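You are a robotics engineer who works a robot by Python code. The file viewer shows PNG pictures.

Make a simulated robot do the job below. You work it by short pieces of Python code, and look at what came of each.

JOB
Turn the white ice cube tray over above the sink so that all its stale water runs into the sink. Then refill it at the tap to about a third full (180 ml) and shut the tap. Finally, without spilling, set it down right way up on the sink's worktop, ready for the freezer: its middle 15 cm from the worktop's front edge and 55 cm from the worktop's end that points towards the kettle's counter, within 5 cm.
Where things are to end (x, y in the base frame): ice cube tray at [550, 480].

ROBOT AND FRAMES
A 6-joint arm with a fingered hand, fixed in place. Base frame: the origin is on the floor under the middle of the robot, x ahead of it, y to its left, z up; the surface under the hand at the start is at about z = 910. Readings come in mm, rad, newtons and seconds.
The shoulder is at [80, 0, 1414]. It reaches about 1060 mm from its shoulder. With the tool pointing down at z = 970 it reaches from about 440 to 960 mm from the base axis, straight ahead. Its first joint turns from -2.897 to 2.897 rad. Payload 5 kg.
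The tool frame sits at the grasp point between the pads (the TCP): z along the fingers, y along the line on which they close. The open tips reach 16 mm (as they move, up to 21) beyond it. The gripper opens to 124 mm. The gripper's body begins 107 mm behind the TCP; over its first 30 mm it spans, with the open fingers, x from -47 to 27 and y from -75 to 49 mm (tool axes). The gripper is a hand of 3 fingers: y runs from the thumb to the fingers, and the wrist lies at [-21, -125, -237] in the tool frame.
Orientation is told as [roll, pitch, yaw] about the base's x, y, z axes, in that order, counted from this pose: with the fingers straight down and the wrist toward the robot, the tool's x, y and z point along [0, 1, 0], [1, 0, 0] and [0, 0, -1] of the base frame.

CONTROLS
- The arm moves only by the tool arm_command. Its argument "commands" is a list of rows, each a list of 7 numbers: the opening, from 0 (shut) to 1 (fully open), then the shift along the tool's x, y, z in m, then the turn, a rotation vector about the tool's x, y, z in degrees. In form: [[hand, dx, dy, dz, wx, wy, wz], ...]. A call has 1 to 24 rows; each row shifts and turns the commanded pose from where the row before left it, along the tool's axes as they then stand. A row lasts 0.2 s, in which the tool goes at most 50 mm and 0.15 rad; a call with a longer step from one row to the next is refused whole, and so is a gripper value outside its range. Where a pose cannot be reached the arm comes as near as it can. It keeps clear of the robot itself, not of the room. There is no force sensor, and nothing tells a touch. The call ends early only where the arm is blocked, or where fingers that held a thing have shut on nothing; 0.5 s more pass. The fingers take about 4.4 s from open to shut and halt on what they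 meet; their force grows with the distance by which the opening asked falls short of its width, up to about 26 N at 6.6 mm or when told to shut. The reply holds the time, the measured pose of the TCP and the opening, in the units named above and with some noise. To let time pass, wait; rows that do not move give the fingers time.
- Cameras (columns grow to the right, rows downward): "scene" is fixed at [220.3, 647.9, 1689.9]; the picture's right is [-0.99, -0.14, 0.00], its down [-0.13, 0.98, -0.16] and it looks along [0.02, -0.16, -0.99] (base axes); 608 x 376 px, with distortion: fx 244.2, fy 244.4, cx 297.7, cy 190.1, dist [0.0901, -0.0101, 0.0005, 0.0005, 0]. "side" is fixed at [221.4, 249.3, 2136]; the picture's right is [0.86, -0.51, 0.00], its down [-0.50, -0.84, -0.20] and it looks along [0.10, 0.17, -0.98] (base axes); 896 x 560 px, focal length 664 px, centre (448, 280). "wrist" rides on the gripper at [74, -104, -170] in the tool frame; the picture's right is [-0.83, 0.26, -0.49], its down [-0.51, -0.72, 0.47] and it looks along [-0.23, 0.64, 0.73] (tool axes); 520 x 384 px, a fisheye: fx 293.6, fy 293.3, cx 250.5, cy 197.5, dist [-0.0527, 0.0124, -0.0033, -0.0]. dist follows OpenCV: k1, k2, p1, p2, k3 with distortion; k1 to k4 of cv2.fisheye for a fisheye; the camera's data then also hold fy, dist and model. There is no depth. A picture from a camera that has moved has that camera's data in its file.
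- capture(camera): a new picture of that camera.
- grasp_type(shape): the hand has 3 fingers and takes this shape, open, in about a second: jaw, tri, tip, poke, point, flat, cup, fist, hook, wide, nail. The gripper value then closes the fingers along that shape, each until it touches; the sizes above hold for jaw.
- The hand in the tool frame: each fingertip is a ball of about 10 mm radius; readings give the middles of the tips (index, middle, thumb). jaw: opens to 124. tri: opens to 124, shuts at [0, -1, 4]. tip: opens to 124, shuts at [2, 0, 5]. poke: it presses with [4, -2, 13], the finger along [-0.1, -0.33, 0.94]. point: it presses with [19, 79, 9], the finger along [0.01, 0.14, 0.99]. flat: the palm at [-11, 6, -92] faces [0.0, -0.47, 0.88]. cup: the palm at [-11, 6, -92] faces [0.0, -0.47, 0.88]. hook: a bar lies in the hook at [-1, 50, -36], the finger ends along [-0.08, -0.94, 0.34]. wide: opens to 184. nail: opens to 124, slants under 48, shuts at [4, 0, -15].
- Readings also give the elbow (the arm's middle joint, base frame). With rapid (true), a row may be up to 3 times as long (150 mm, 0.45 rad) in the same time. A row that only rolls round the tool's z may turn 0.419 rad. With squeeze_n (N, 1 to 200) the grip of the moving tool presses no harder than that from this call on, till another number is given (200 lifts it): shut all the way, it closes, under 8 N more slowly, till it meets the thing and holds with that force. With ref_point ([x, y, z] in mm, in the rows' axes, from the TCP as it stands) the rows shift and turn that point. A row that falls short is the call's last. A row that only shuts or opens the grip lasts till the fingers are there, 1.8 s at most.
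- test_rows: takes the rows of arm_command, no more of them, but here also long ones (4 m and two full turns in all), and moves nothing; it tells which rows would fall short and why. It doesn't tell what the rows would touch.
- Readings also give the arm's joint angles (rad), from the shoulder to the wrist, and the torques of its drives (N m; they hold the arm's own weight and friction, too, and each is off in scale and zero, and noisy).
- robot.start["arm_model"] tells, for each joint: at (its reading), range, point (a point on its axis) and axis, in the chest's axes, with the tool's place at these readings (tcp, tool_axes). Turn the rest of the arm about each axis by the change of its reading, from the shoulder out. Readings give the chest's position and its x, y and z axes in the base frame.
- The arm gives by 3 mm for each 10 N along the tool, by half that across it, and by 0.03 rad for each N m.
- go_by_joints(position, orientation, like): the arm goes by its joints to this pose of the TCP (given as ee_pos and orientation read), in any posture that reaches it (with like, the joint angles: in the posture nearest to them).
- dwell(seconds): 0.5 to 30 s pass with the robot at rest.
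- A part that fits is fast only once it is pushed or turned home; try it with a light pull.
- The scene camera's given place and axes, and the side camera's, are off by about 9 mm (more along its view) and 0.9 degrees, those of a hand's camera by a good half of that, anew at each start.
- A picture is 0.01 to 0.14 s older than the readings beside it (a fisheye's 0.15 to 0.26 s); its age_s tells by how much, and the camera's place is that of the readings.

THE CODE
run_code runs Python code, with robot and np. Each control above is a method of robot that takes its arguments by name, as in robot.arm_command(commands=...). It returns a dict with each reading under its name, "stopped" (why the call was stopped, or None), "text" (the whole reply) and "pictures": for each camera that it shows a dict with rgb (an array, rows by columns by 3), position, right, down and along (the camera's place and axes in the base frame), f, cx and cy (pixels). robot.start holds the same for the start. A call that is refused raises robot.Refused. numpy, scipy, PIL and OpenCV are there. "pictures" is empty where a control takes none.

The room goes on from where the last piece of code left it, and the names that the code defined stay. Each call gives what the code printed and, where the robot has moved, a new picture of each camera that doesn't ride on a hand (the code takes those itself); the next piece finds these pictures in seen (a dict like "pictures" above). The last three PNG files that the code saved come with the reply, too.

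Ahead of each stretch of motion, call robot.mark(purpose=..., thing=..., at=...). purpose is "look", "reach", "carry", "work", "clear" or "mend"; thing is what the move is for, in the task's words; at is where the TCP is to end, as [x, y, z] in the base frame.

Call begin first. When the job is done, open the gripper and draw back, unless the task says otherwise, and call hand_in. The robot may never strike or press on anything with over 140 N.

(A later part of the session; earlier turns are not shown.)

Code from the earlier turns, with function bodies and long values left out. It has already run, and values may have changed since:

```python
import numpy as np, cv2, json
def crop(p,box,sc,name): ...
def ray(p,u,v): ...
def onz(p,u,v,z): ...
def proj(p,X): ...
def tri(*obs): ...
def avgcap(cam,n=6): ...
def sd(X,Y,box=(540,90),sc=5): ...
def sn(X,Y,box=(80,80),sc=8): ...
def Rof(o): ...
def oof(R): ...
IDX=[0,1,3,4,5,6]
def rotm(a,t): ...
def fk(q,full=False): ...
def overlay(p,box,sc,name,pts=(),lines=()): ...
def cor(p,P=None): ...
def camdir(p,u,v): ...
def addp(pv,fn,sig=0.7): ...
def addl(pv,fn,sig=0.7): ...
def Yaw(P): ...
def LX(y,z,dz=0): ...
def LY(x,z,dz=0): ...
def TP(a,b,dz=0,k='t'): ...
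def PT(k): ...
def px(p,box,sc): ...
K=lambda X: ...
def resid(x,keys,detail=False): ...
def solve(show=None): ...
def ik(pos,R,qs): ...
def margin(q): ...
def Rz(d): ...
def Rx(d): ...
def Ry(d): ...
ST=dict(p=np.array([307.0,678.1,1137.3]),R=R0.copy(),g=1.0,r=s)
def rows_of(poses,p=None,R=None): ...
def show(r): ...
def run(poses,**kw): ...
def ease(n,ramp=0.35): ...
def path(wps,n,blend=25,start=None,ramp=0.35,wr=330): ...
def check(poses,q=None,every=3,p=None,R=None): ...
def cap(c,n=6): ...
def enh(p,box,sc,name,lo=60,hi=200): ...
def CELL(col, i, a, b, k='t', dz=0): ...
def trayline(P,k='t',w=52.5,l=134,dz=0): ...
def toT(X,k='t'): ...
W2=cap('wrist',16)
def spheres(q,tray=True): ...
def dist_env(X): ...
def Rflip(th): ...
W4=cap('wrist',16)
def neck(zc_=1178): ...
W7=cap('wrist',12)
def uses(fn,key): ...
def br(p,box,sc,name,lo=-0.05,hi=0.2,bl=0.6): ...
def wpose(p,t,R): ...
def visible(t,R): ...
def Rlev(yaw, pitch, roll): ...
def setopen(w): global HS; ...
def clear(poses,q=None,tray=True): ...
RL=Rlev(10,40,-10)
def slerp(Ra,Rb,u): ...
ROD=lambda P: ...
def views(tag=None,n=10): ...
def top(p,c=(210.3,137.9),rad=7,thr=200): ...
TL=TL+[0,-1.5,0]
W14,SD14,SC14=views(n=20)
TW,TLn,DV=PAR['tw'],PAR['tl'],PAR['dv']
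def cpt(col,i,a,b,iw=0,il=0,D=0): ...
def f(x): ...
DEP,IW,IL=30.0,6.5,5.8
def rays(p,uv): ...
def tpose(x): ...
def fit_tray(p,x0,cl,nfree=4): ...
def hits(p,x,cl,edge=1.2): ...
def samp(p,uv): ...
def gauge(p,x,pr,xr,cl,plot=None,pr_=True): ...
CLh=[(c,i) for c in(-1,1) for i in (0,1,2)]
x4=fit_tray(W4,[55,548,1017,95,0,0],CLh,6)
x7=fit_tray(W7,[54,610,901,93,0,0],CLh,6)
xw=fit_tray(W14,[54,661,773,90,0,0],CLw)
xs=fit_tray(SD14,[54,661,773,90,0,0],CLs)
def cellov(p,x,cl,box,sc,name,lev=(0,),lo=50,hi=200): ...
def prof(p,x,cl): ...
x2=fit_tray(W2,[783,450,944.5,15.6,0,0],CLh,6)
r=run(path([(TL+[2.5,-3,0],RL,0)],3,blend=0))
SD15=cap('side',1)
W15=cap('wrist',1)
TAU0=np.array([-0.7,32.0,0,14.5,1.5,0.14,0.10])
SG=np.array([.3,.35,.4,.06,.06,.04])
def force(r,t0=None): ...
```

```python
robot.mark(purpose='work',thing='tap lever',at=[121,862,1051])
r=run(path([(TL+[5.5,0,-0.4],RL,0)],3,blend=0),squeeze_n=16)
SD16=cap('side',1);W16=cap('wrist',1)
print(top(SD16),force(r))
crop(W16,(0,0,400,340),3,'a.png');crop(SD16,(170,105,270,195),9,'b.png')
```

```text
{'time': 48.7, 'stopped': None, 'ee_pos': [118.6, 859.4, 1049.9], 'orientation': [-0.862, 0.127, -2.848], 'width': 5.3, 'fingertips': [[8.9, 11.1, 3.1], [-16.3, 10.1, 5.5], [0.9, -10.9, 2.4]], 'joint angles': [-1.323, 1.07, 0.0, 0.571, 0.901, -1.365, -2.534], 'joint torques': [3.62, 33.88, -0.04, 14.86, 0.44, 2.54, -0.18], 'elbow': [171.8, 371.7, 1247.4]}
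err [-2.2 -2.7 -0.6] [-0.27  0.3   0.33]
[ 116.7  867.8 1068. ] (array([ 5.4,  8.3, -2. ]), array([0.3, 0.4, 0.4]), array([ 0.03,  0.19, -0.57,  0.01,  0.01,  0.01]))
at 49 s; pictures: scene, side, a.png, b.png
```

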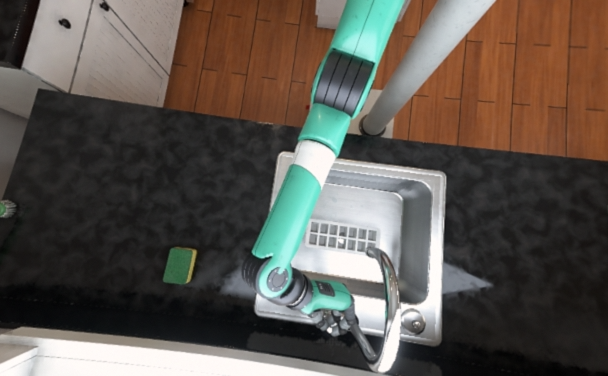

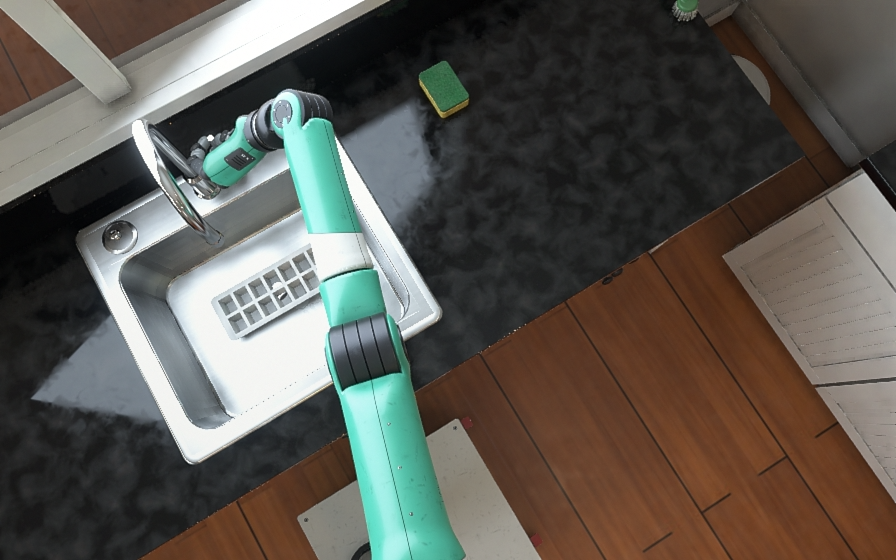

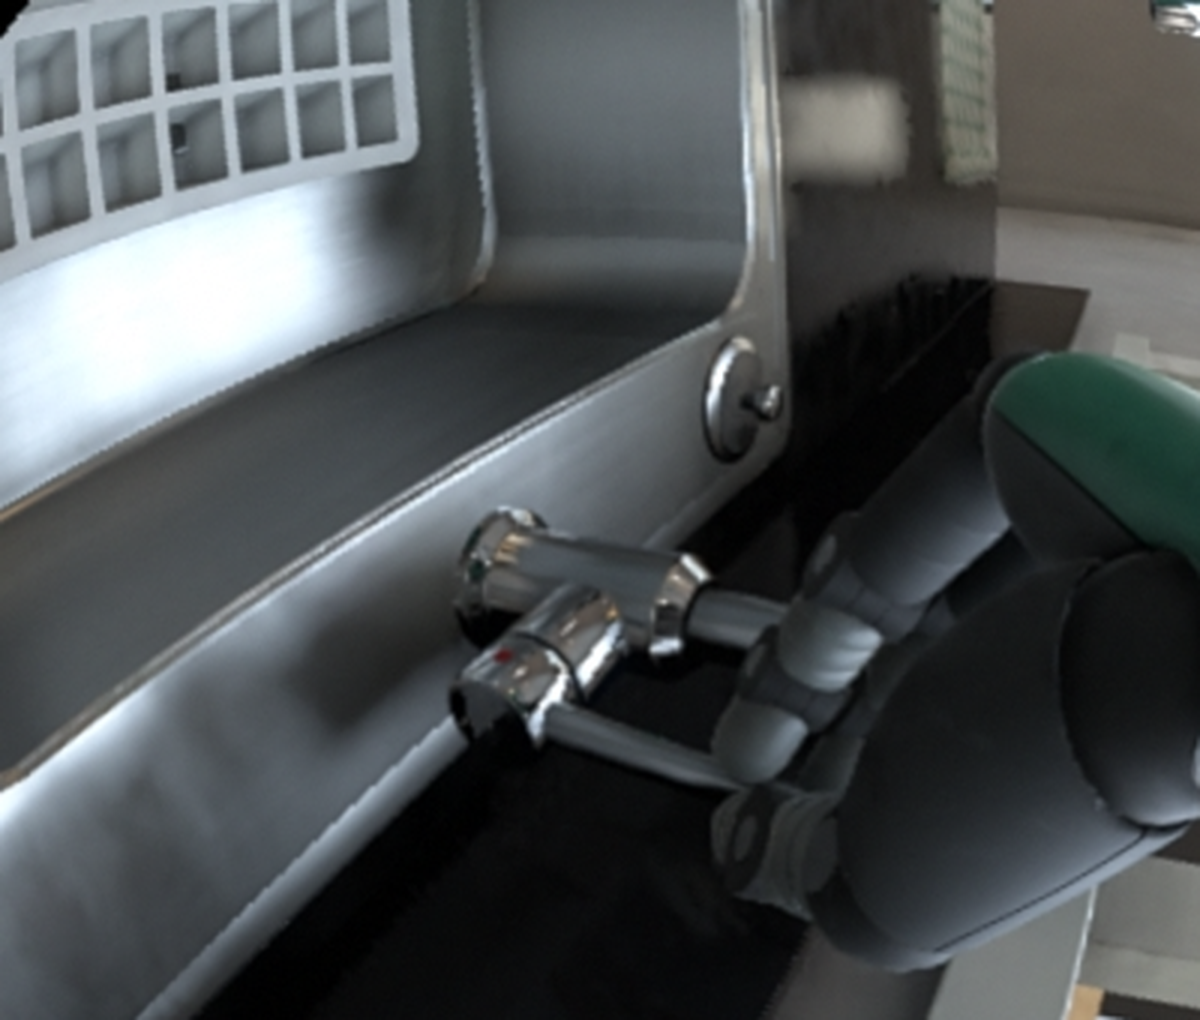

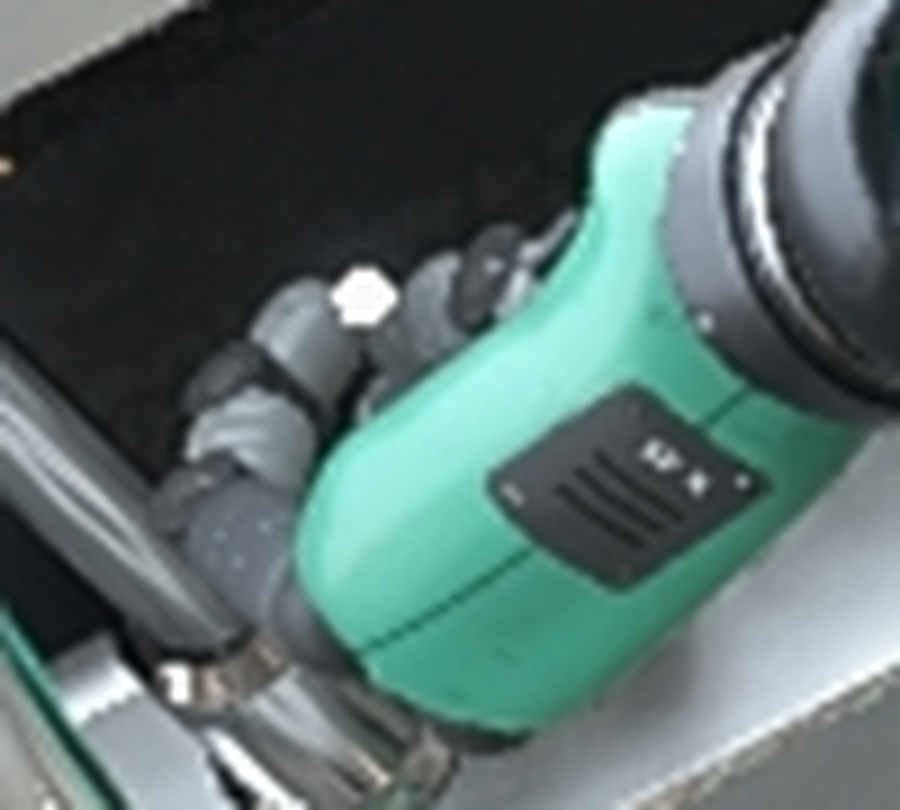

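```python
TL2=TL+np.array([-1.0,8.5,0])
robot.mark(purpose='mend',thing='tap lever',at=[float(v) for v in TL2.round()])
pl=[(TL+[2,-1.5,0],RL,.15),(TL+[1,-1.5,0],RL,.15),(TL+[.5,-1,0],RL,.15)]
pl+=path([(TL2,RL,.15)],4,start=pl[-1],blend=0)
clear(pl,tray=False)
pl+=[(TL2,RL,0),(TL2,RL,0)]
r=run(pl,squeeze_n=14)
W17,SD17,SC17=views(n=20)
print(top(SD17),force(r))
```

```text
{('neck', 'hand'): (7, 6, 'hand4'), ('wall', 'hand'): (45, 6, 'hand2')}
{'time': 52.1, 'stopped': None, 'ee_pos': [114.4, 870.8, 1050.3], 'orientation': [-0.869, 0.13, -2.853], 'width': 5.4, 'fingertips': [[8.2, 15.3, 5.5], [-15.3, 5.7, 3.0], [-0.2, -11.8, 2.7]], 'joint angles': [-1.332, 1.127, 0.0, 0.45, 0.913, -1.312, -2.581], 'joint torques': [-1.4, 32.23, 0.22, 13.59, 1.59, -0.74, 0.14], 'elbow': [173.3, 379.3, 1268.8]}
err [ 0.1  0.2 -0.6] [0.16 0.25 0.1 ]
[ 116.7  867.8 1068. ] (array([-0.7, -3.7,  1.1]), array([0.3, 0.4, 0.4]), array([-0.26,  0.61, -0.61, -0.07, -0.04, -0.08]))
at 52 s; pictures: scene, side, a.png, b.png, c.png
```

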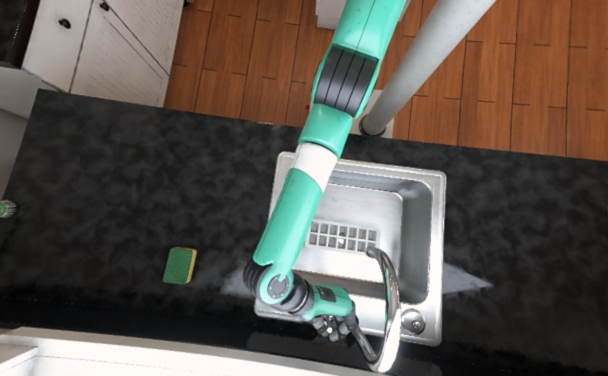

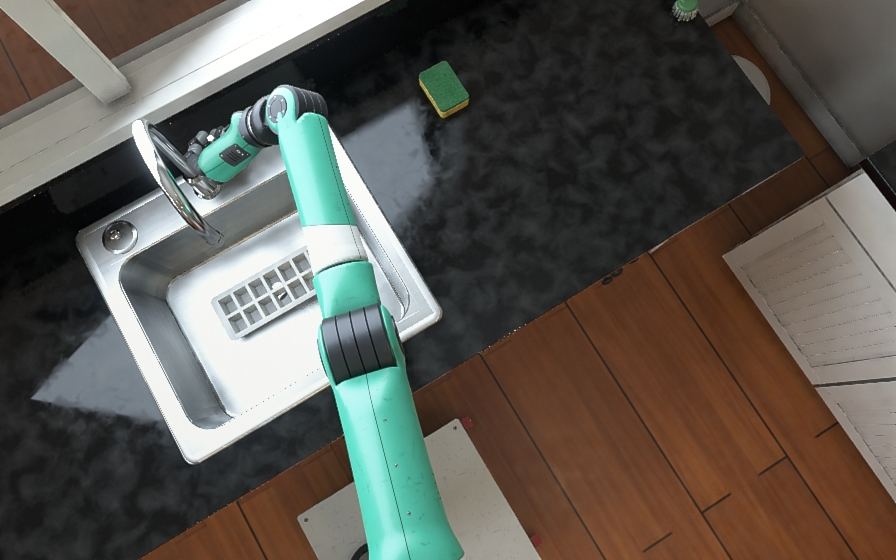

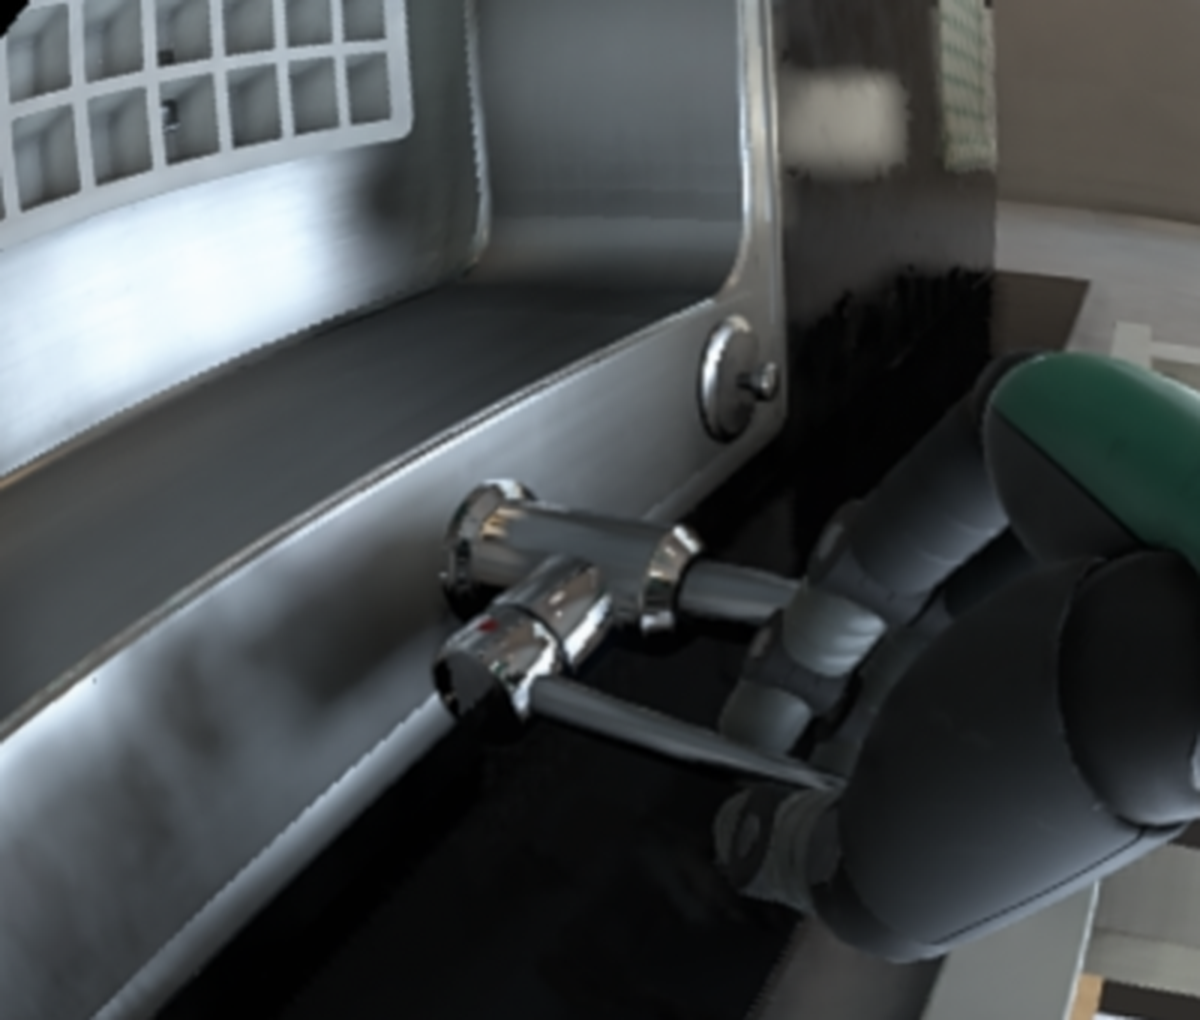

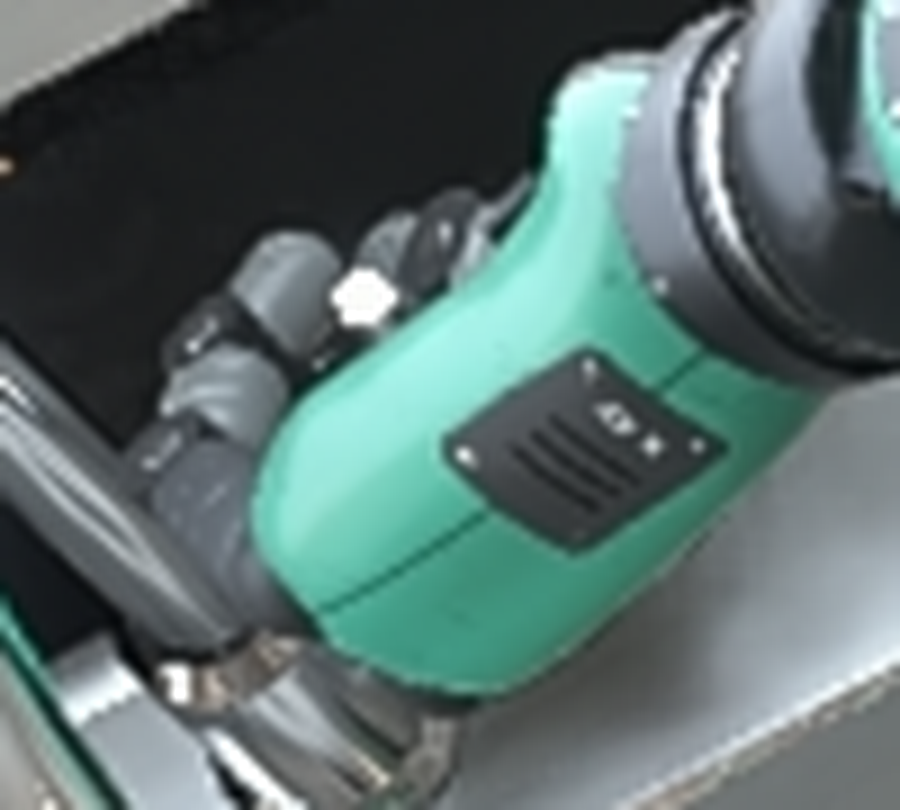

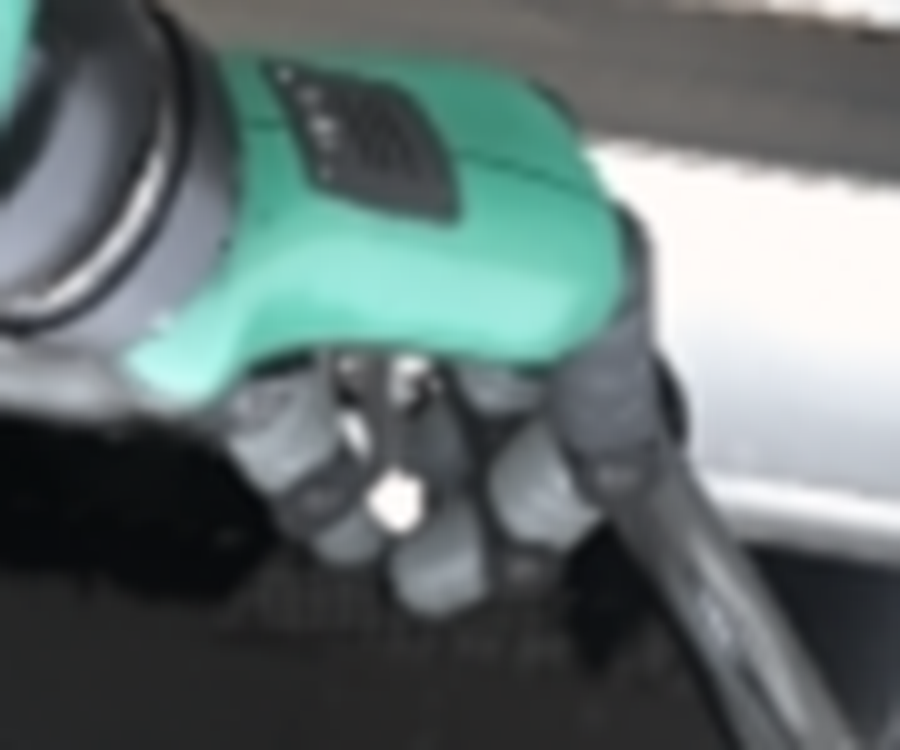

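```python
robot.mark(purpose='work',thing='tap lever',at=[114,866,1051])
r=run(path([(TL2+[0.3,-4,0],RL,0)],3,blend=0))
SD18=cap('side',1);W18=cap('wrist',1)
print(top(SD18),force(r))
crop(W18,(0,0,400,340),3,'a.png');crop(SD18,(170,105,270,195),9,'b.png')
```

```text
{'time': 53.0, 'stopped': None, 'ee_pos': [114.6, 867.0, 1050.7], 'orientation': [-0.869, 0.13, -2.853], 'width': 5.8, 'fingertips': [[8.2, 15.3, 5.5], [-14.7, 4.1, 1.6], [-0.2, -11.8, 2.7]], 'joint angles': [-1.33, 1.101, 0.0, 0.504, 0.908, -1.328, -2.56], 'joint torques': [-0.54, 30.58, 0.01, 12.69, 1.25, -1.36, 0.29], 'elbow': [171.9, 377.8, 1261.4]}
err [ 0.   0.4 -0.2] [0.16 0.25 0.1 ]
[ 116.6  865.1 1068. ] (array([ 0.1, -6.7,  0.5]), array([0.3, 0.4, 0.4]), array([-0.18,  0.53, -0.66, -0.05, -0.03, -0.07]))
at 53 s; pictures: scene, side, a.png, b.png
```

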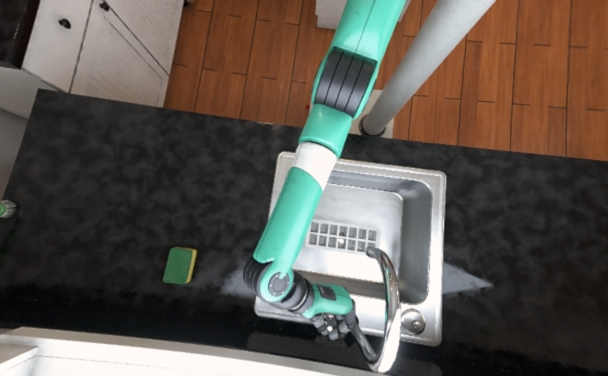

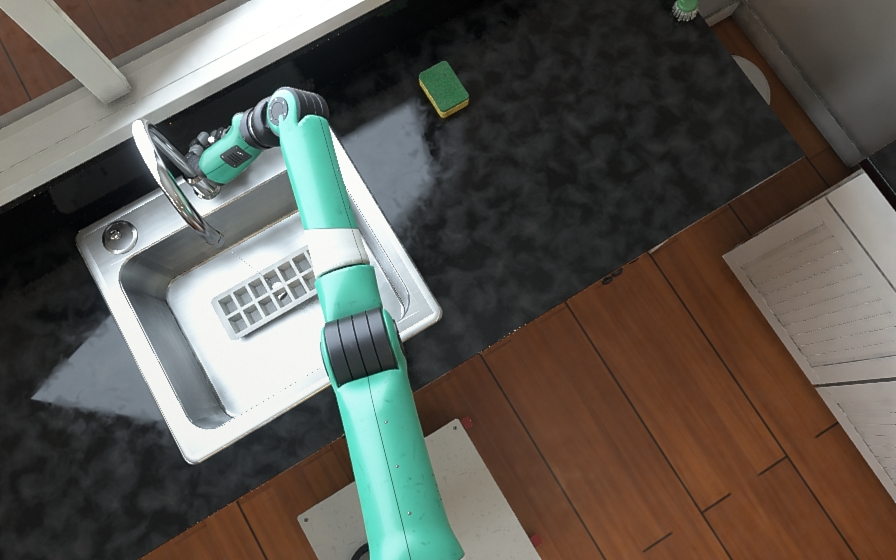

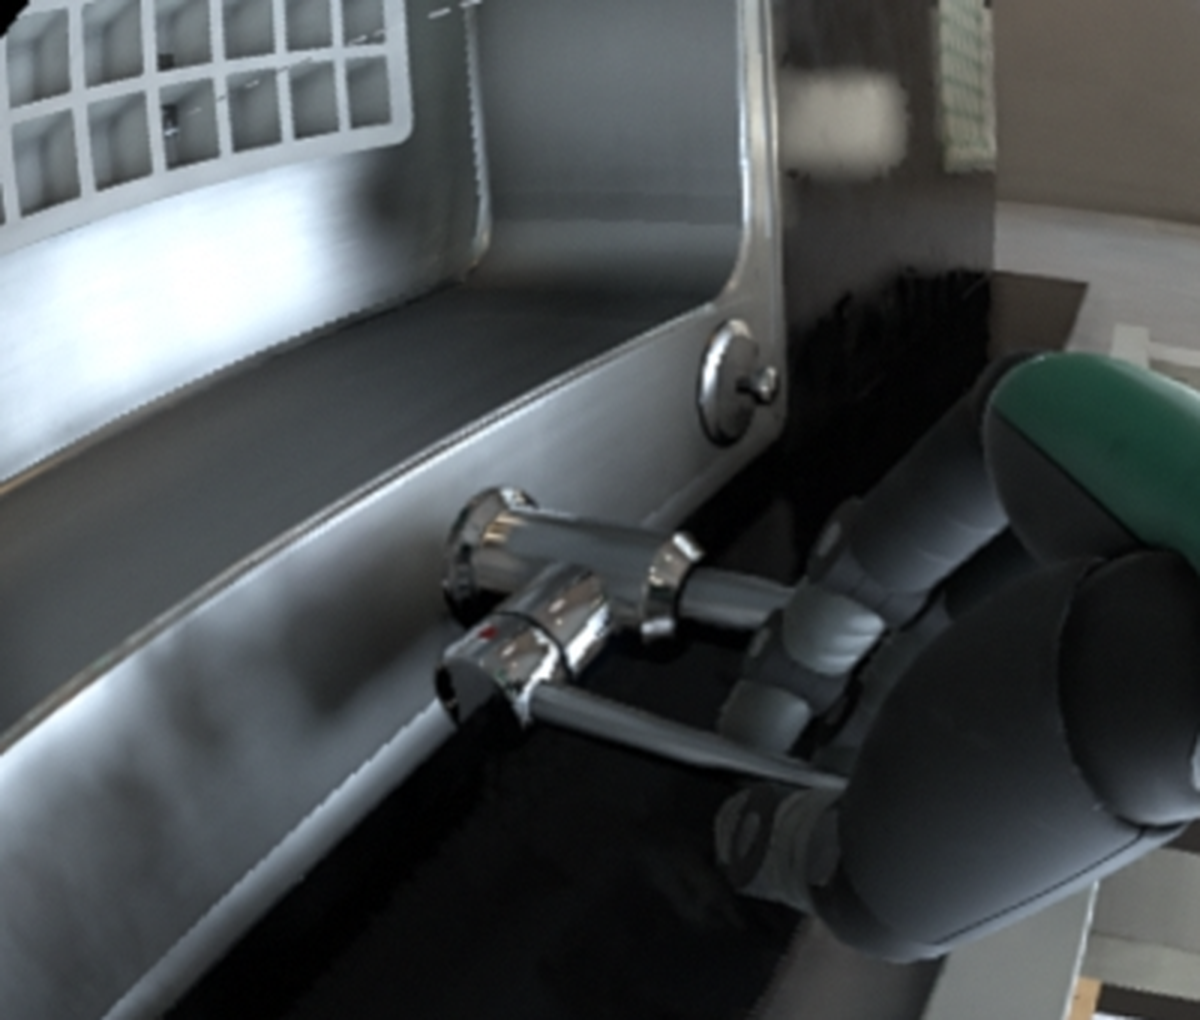

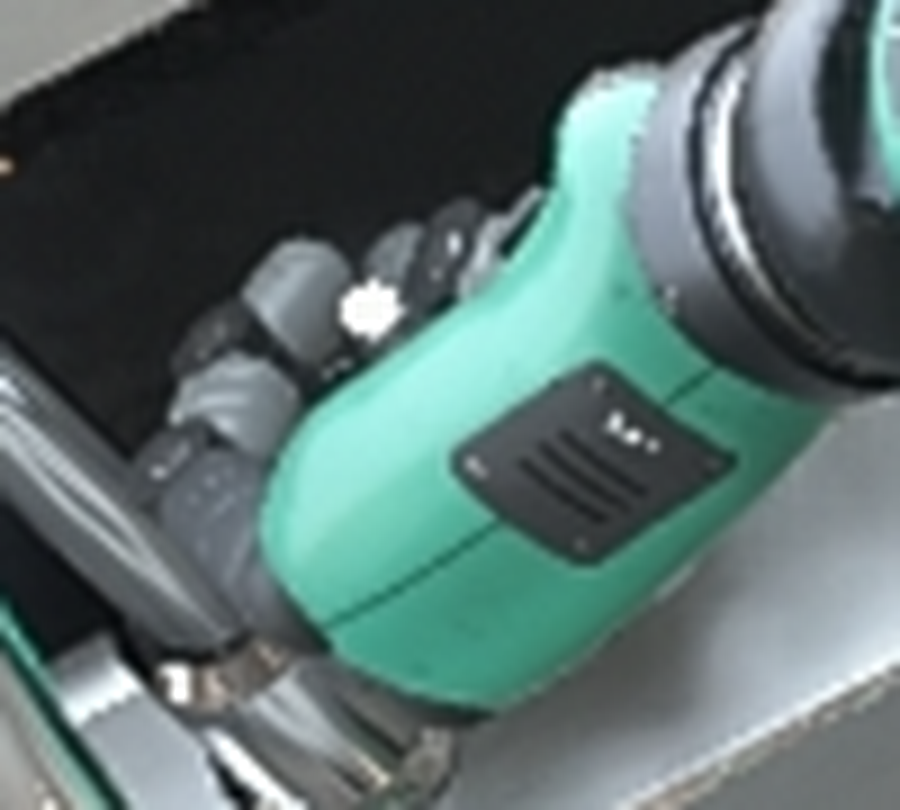

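```python
import time
CLs=[(c,i) for c in(-1,1) for i in (0,1,2,4)]
robot.mark(purpose='work',thing='tap lever',at=[114,861,1050])
r=run(path([(TL2+[0.3,-9,-0.4],RL,0)],3,blend=0))
SER=[]
def snap(t):
    a=robot.capture(camera='side')['pictures']['side'];a['cam']='side'
    b=robot.capture(camera='wrist')['pictures']['wrist'];b['cam']='wrist'
    SER.append((t,a,b));return a,b
snap(r['time'])
r=robot.dwell(seconds=1.0);print(r['time']);a,b=snap(r['time'])
t0=time.time()
print(top(a,(212,142)),force(r))
for t,a,b in SER: _=gauge(a,xs,SD17,xs,CLs)
crop(b,(0,0,260,120),4.5,'a.png');enh(a,(205,230,325,345),8,'b.png',70,250)
print(time.time()-t0)
```

```text
{'time': 54.4, 'stopped': None, 'ee_pos': [114.9, 864.5, 1052.2], 'orientation': [-0.872, 0.13, -2.855], 'width': 5.8, 'fingertips': [[8.2, 15.3, 5.5], [-14.7, 4.1, 1.6], [-0.2, -11.8, 2.7]], 'joint angles': [-1.33, 1.07, 0.0, 0.569, 0.902, -1.349, -2.534], 'joint torques': [-1.76, 30.25, 0.36, 12.17, 1.64, -1.6, 0.29], 'elbow': [170.2, 372.4, 1251.7]}
err [0.3 2.9 1.7] [0.32 0.3  0.01]
55.9
[ 116.7  859.4 1068. ] (array([-1.3, -6.9,  0.5]), array([0.3, 0.4, 0.4]), array([ 0.08,  0.11, -0.54,  0.01, -0.01, -0.03]))
side level 19.5 step 0.002 rms 0.009 n 993
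  tint [1, 2, 2, 0, 4, 5, 5, 3, 4, 3, 3, 2, 3, 2, 2, 2, 1, 1]
  lum  [0, -4, 0, -5, -9, -12, -9, -14, -10, -8, -5, -5, -4, -5, -6, -3, -6, -1]
side level 9.6 step 0.001 rms 0.010 n 993
  tint [3, 2, 0, 0, 2, 3, 2, 1, 2, 0, 2, 0, 1, 0, 0, 1, 1, 0]
  lum  [31, 25, 34, 24, 13, 18, 3, -3, -10, -7, -4, -6, -5, -3, -6, -3, -6, 0]
0.5279583930969238
at 56 s; pictures: scene, side, a.png, b.png
```

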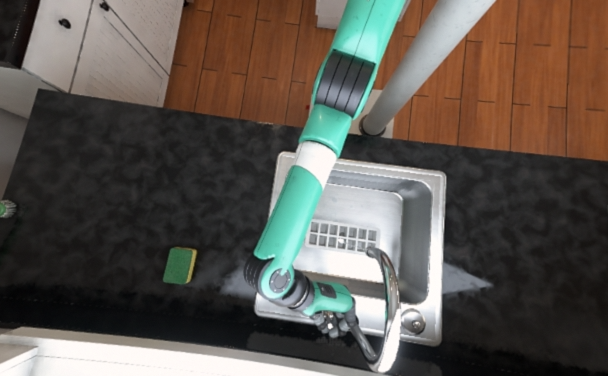

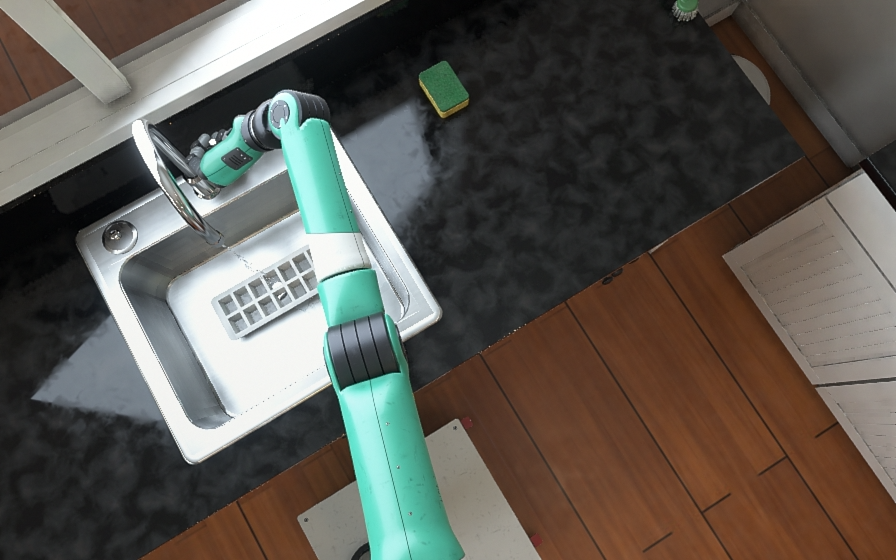

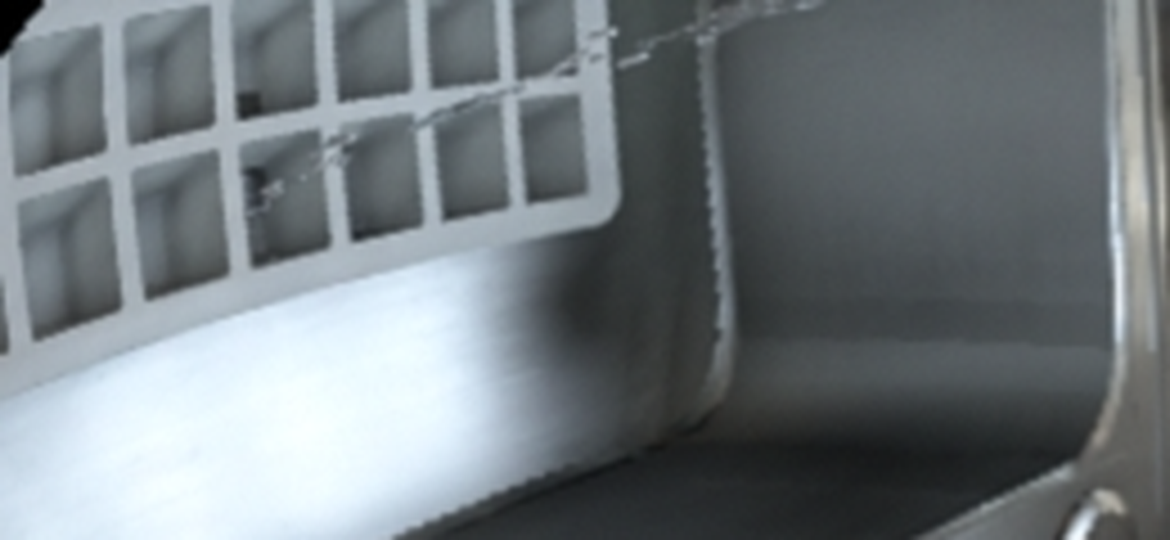

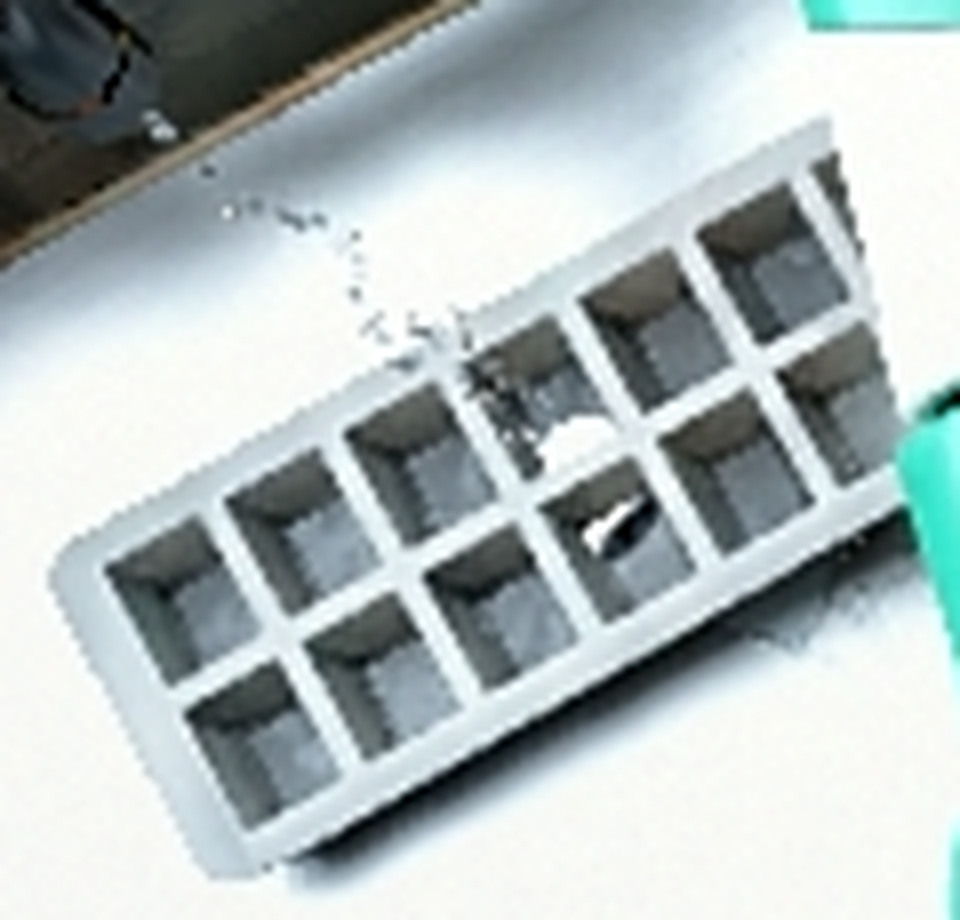

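```python
a,b=snap(-1)
CLw=[(-1,4),(-1,5),(1,4),(1,5),(1,0),(1,1),(-1,2)]
def diffim(p,pr,box,gain=8):
    A_=np.asarray(p['rgb'],np.float32);B_=np.asarray(pr['rgb'],np.float32);x0,y0,x1,y1=box
    A_=A_[y0:y1,x0:x1];B_=B_[y0:y1,x0:x1]
    if p['cam']=='wrist':
        M=np.eye(2,3,dtype=np.float32);_,M=cv2.findTransformECC(A_.mean(2),B_.mean(2),M,cv2.MOTION_AFFINE,(3,40,1e-5),None,1)
        B_=cv2.warpAffine(B_,M,(x1-x0,y1-y0),flags=cv2.INTER_CUBIC+cv2.WARP_INVERSE_MAP,borderMode=cv2.BORDER_REPLICATE)
    return np.clip(128+gain*(A_-B_),0,255).astype(np.uint8)
def strip(ims,sc,name):
    im=np.hstack(ims);crop({'rgb':im},(0,0,im.shape[1],im.shape[0]),sc,name)
xb=fit_tray(b,xw,CLw)
for t,a_,b_ in SER[1:]:
    _=gauge(b_,xb,W14,xw,CLw);_=gauge(a_,xs,SD14,xs,CLs)
strip([diffim(s_[2],W14,(0,0,100,85)) for s_ in SER[1:]],7,'a.png');strip([diffim(s_[1],SD14,(210,245,320,342)) for s_ in SER[1:]],6,'b.png')
enh(b,(0,0,145,90),8,'c.png',50,170)
```

```text
wrist level 16.7 step -0.002 rms 0.011 n 2522
  tint [0, 0, 0, 0, -1, -2, 0, -4, -1, 0, -3, -1, -2, -1, 0, 0, 2, 0]
  lum  [3, 2, -4, -1, -4, 3, 0, 0, 2, 2, 4, 0, 2, 2, 2, 2, 3, 4]
side level -2.0 step 0.003 rms 0.007 n 993
  tint [1, 0, 0, 0, 0, 0, 0, -1, 0, 0, 0, -1, -1, -1, -1, -1, 0, 0]
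  lum  [37, 34, 42, 33, 21, 30, 13, 11, 0, 2, 1, 1, 0, 2, 0, 2, 0, 3]
wrist level 5.8 step 0.002 rms 0.010 n 2537
  tint [2, 0, 1, 2, 3, 0, 1, 0, 0, 0, -1, -1, -1, -2, -1, -1, 0, 0]
  lum  [0, 0, -8, -3, -6, 0, -12, -11, -12, -12, -12, -11, -15, -14, -10, -13, -11, -9]
side level 4.6 step 0.006 rms 0.009 n 993
  tint [4, 6, 3, 3, 5, 4, 1, 0, 1, 0, 1, 0, 0, 0, 0, 0, 0, 0]
  lum  [44, 39, 59, 64, 35, 40, 31, 36, 16, 12, 10, 0, -2, -2, 0, 0, 0, 0]
at 60 s; pictures: a.png, b.png, c.png
```

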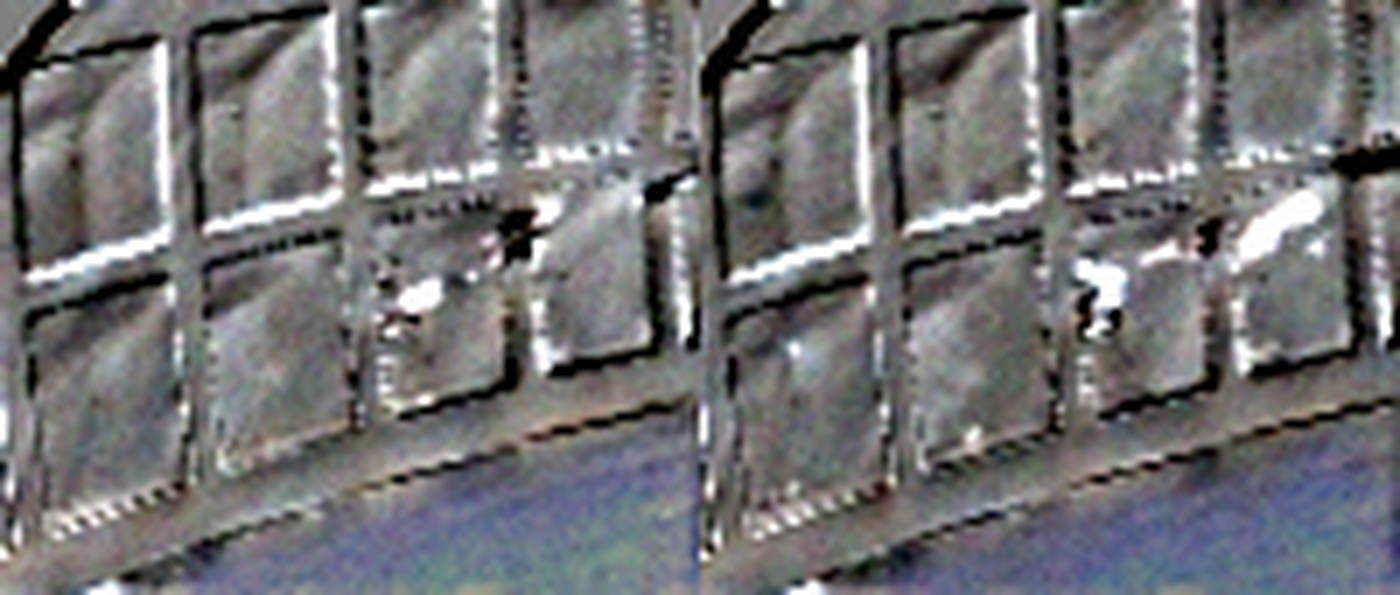

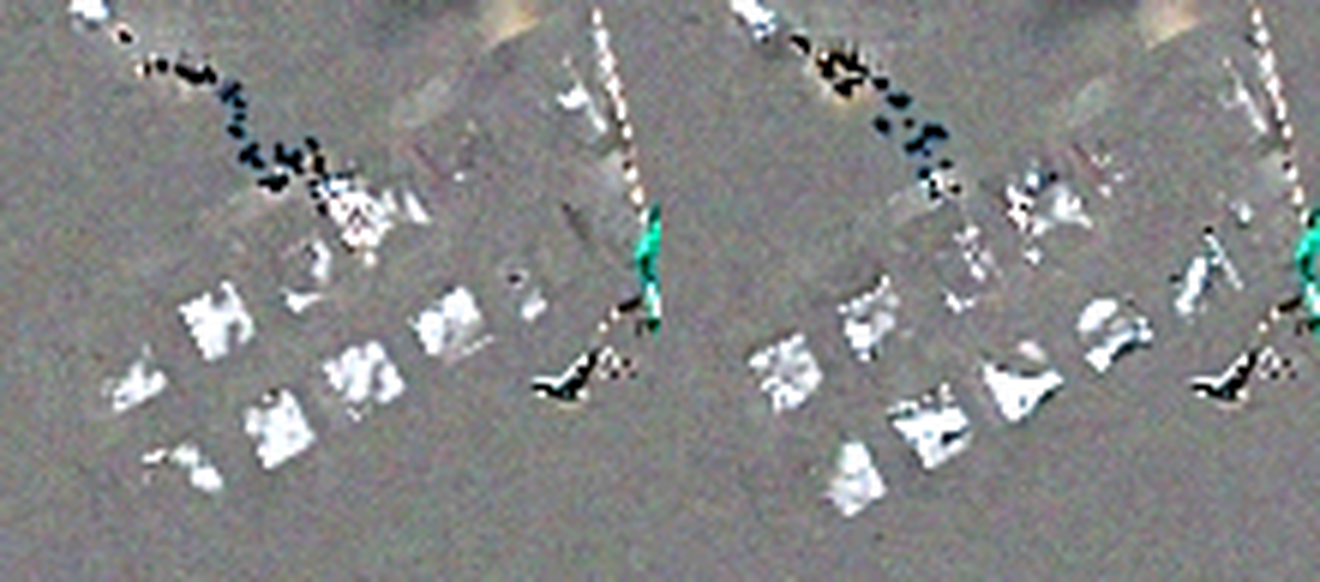

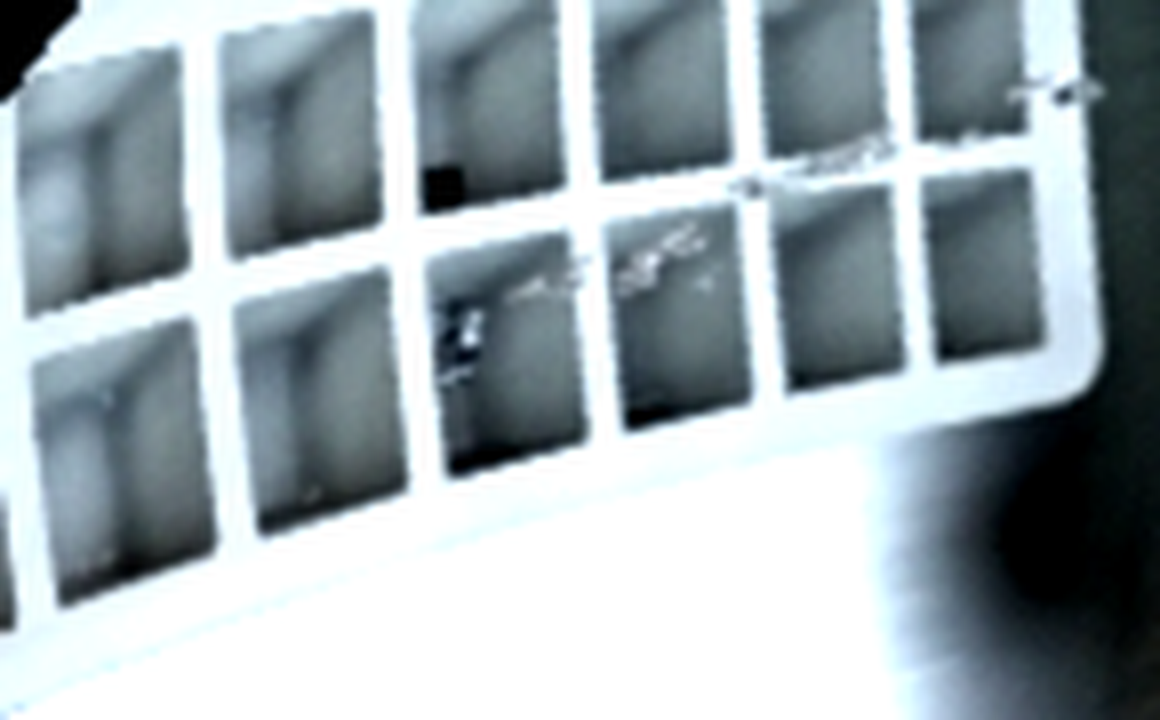

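```python
robot.mark(purpose='work',thing='tap lever',at=[114,876,1051])
r=run(path([(TL2+[0.5,5.5,0],RL,0)],3,blend=0))
a,b=snap(r['time'])
print(top(a),force(r))
crop(b,(0,0,400,340),3,'a.png');crop(a,(170,105,330,345),4,'b.png')
```

```text
{'time': 61.2, 'stopped': None, 'ee_pos': [113.8, 874.8, 1049.3], 'orientation': [-0.868, 0.131, -2.852], 'width': 4.1, 'fingertips': [[7.8, 11.2, 3.3], [-15.1, 5.1, 1.6], [0.5, -3.7, 0.3]], 'joint angles': [-1.335, 1.196, 0.0, 0.309, 0.929, -1.265, -2.642], 'joint torques': [0.56, 32.3, -0.42, 13.36, 1.18, 0.05, 0.11], 'elbow': [173.6, 387.9, 1298.0]}
err [-1.  -1.3 -1.6] [0.12 0.18 0.15]
code35:4: RuntimeWarning: invalid value encountered in scalar divide
  vv,uu=np.mgrid[v0-rad:v0+rad+1,u0-rad:u0+rad+1];u,v=(w_*uu).sum()/w_.sum()+.5,(w_*vv).sum()/w_.sum()+.5
[nan nan nan] (array([ 1.5, -1.4,  0.2]), array([0.3, 0.4, 0.4]), array([-0.09,  0.5 , -0.98, -0.03, -0.01, -0.04]))
at 62 s; pictures: scene, side, a.png, b.png
```

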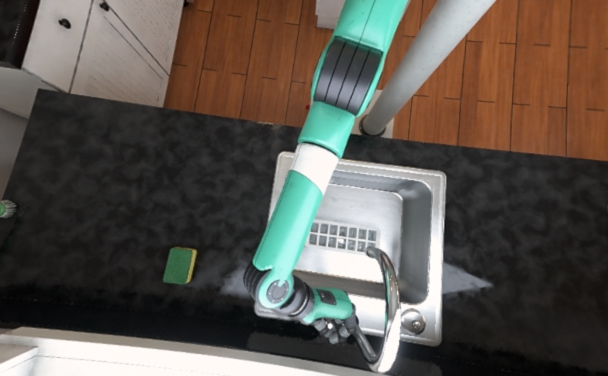

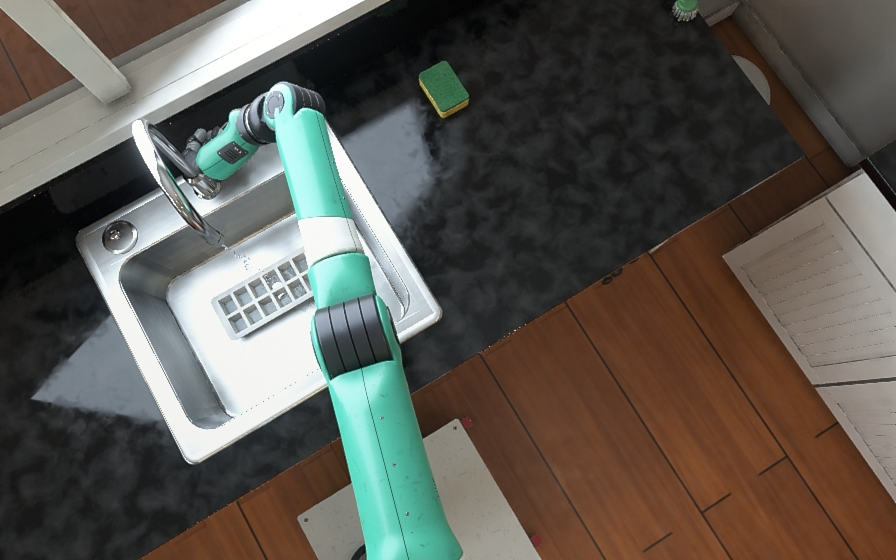

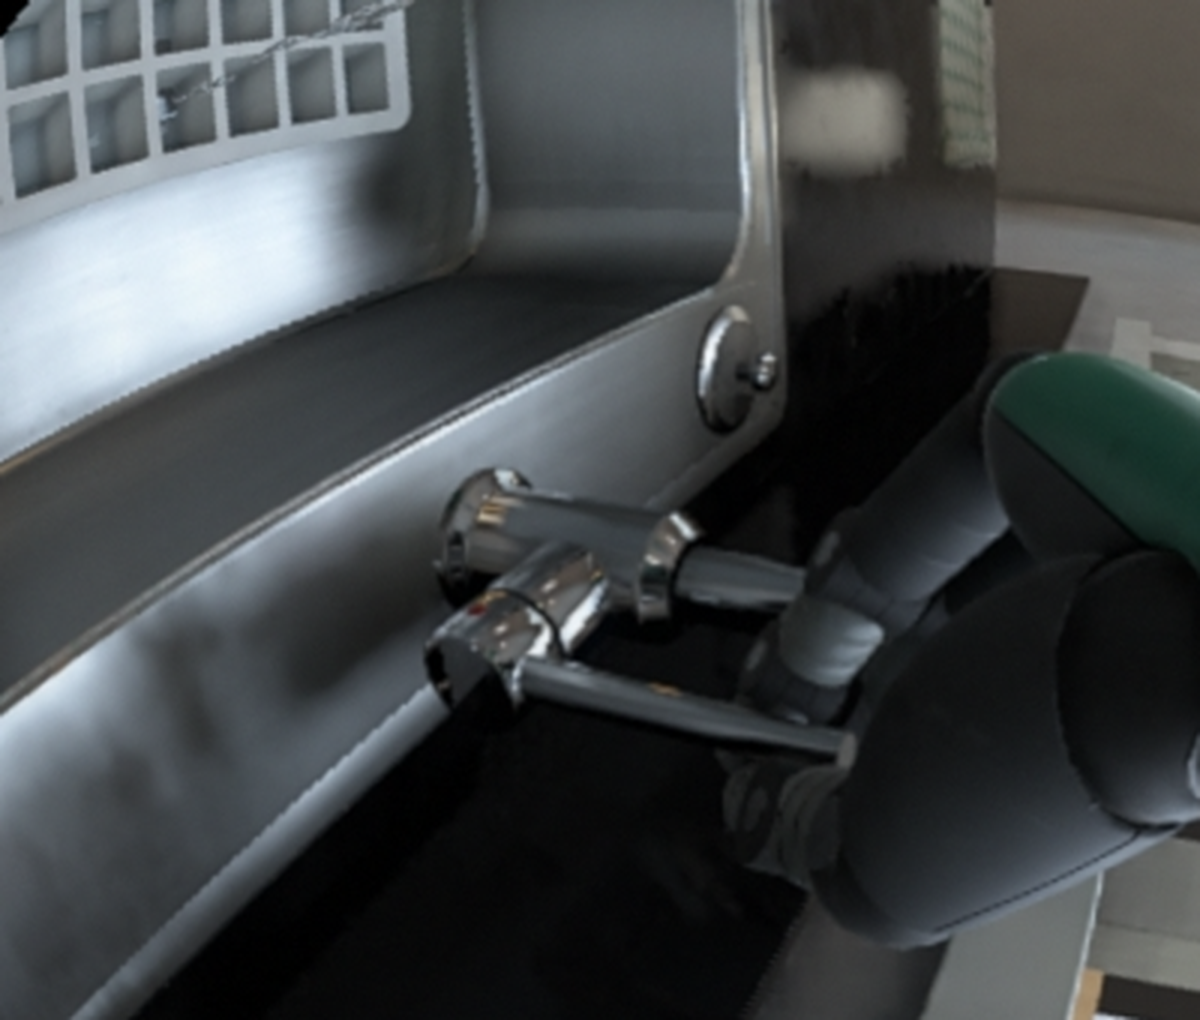

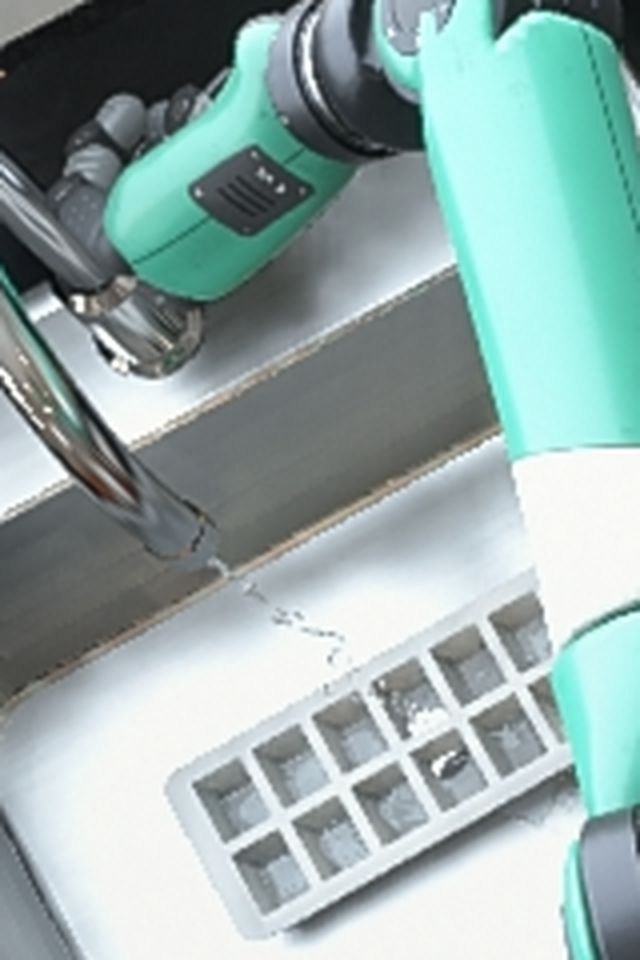

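```python
robot.mark(purpose='mend',thing='tap lever',at=[116,863,1051])
z=TL2[2]
pl=[(ST['p'],RL,.135),(np.array([114.3,862,z]),RL,.135),(np.array([115,848.5,z]),RL,0),(np.array([116,848,z]),RL,0),(np.array([116,855,z]),RL,0),(np.array([116,863,z]),RL,0)]
r=run(pl,squeeze_n=20)
a,b=snap(r['time'])
print(top(a),force(r))
crop(b,(0,0,400,340),3,'a.png');crop(a,(170,105,330,345),4,'b.png')
```

```text
{'time': 64.2, 'stopped': None, 'ee_pos': [114.0, 861.4, 1050.3], 'orientation': [-0.866, 0.128, -2.848], 'width': 5.6, 'fingertips': [[9.5, 14.3, 6.0], [-14.7, 9.0, 4.0], [0.7, -14.0, 3.2]], 'joint angles': [-1.33, 1.068, 0.0, 0.574, 0.901, -1.36, -2.531], 'joint torques': [1.83, 33.61, -0.05, 15.6, 0.91, 1.51, 0.05], 'elbow': [168.9, 369.3, 1247.5]}
err [-2.  -1.6 -0.6] [-0.04  0.31  0.36]
[ 116.7  858.8 1068. ] (array([ 3.4,  4.2, -0.4]), array([0.3, 0.4, 0.4]), array([-0.23,  0.2 ,  0.33, -0.02,  0.03,  0.12]))
at 65 s; pictures: scene, side, a.png, b.png
```

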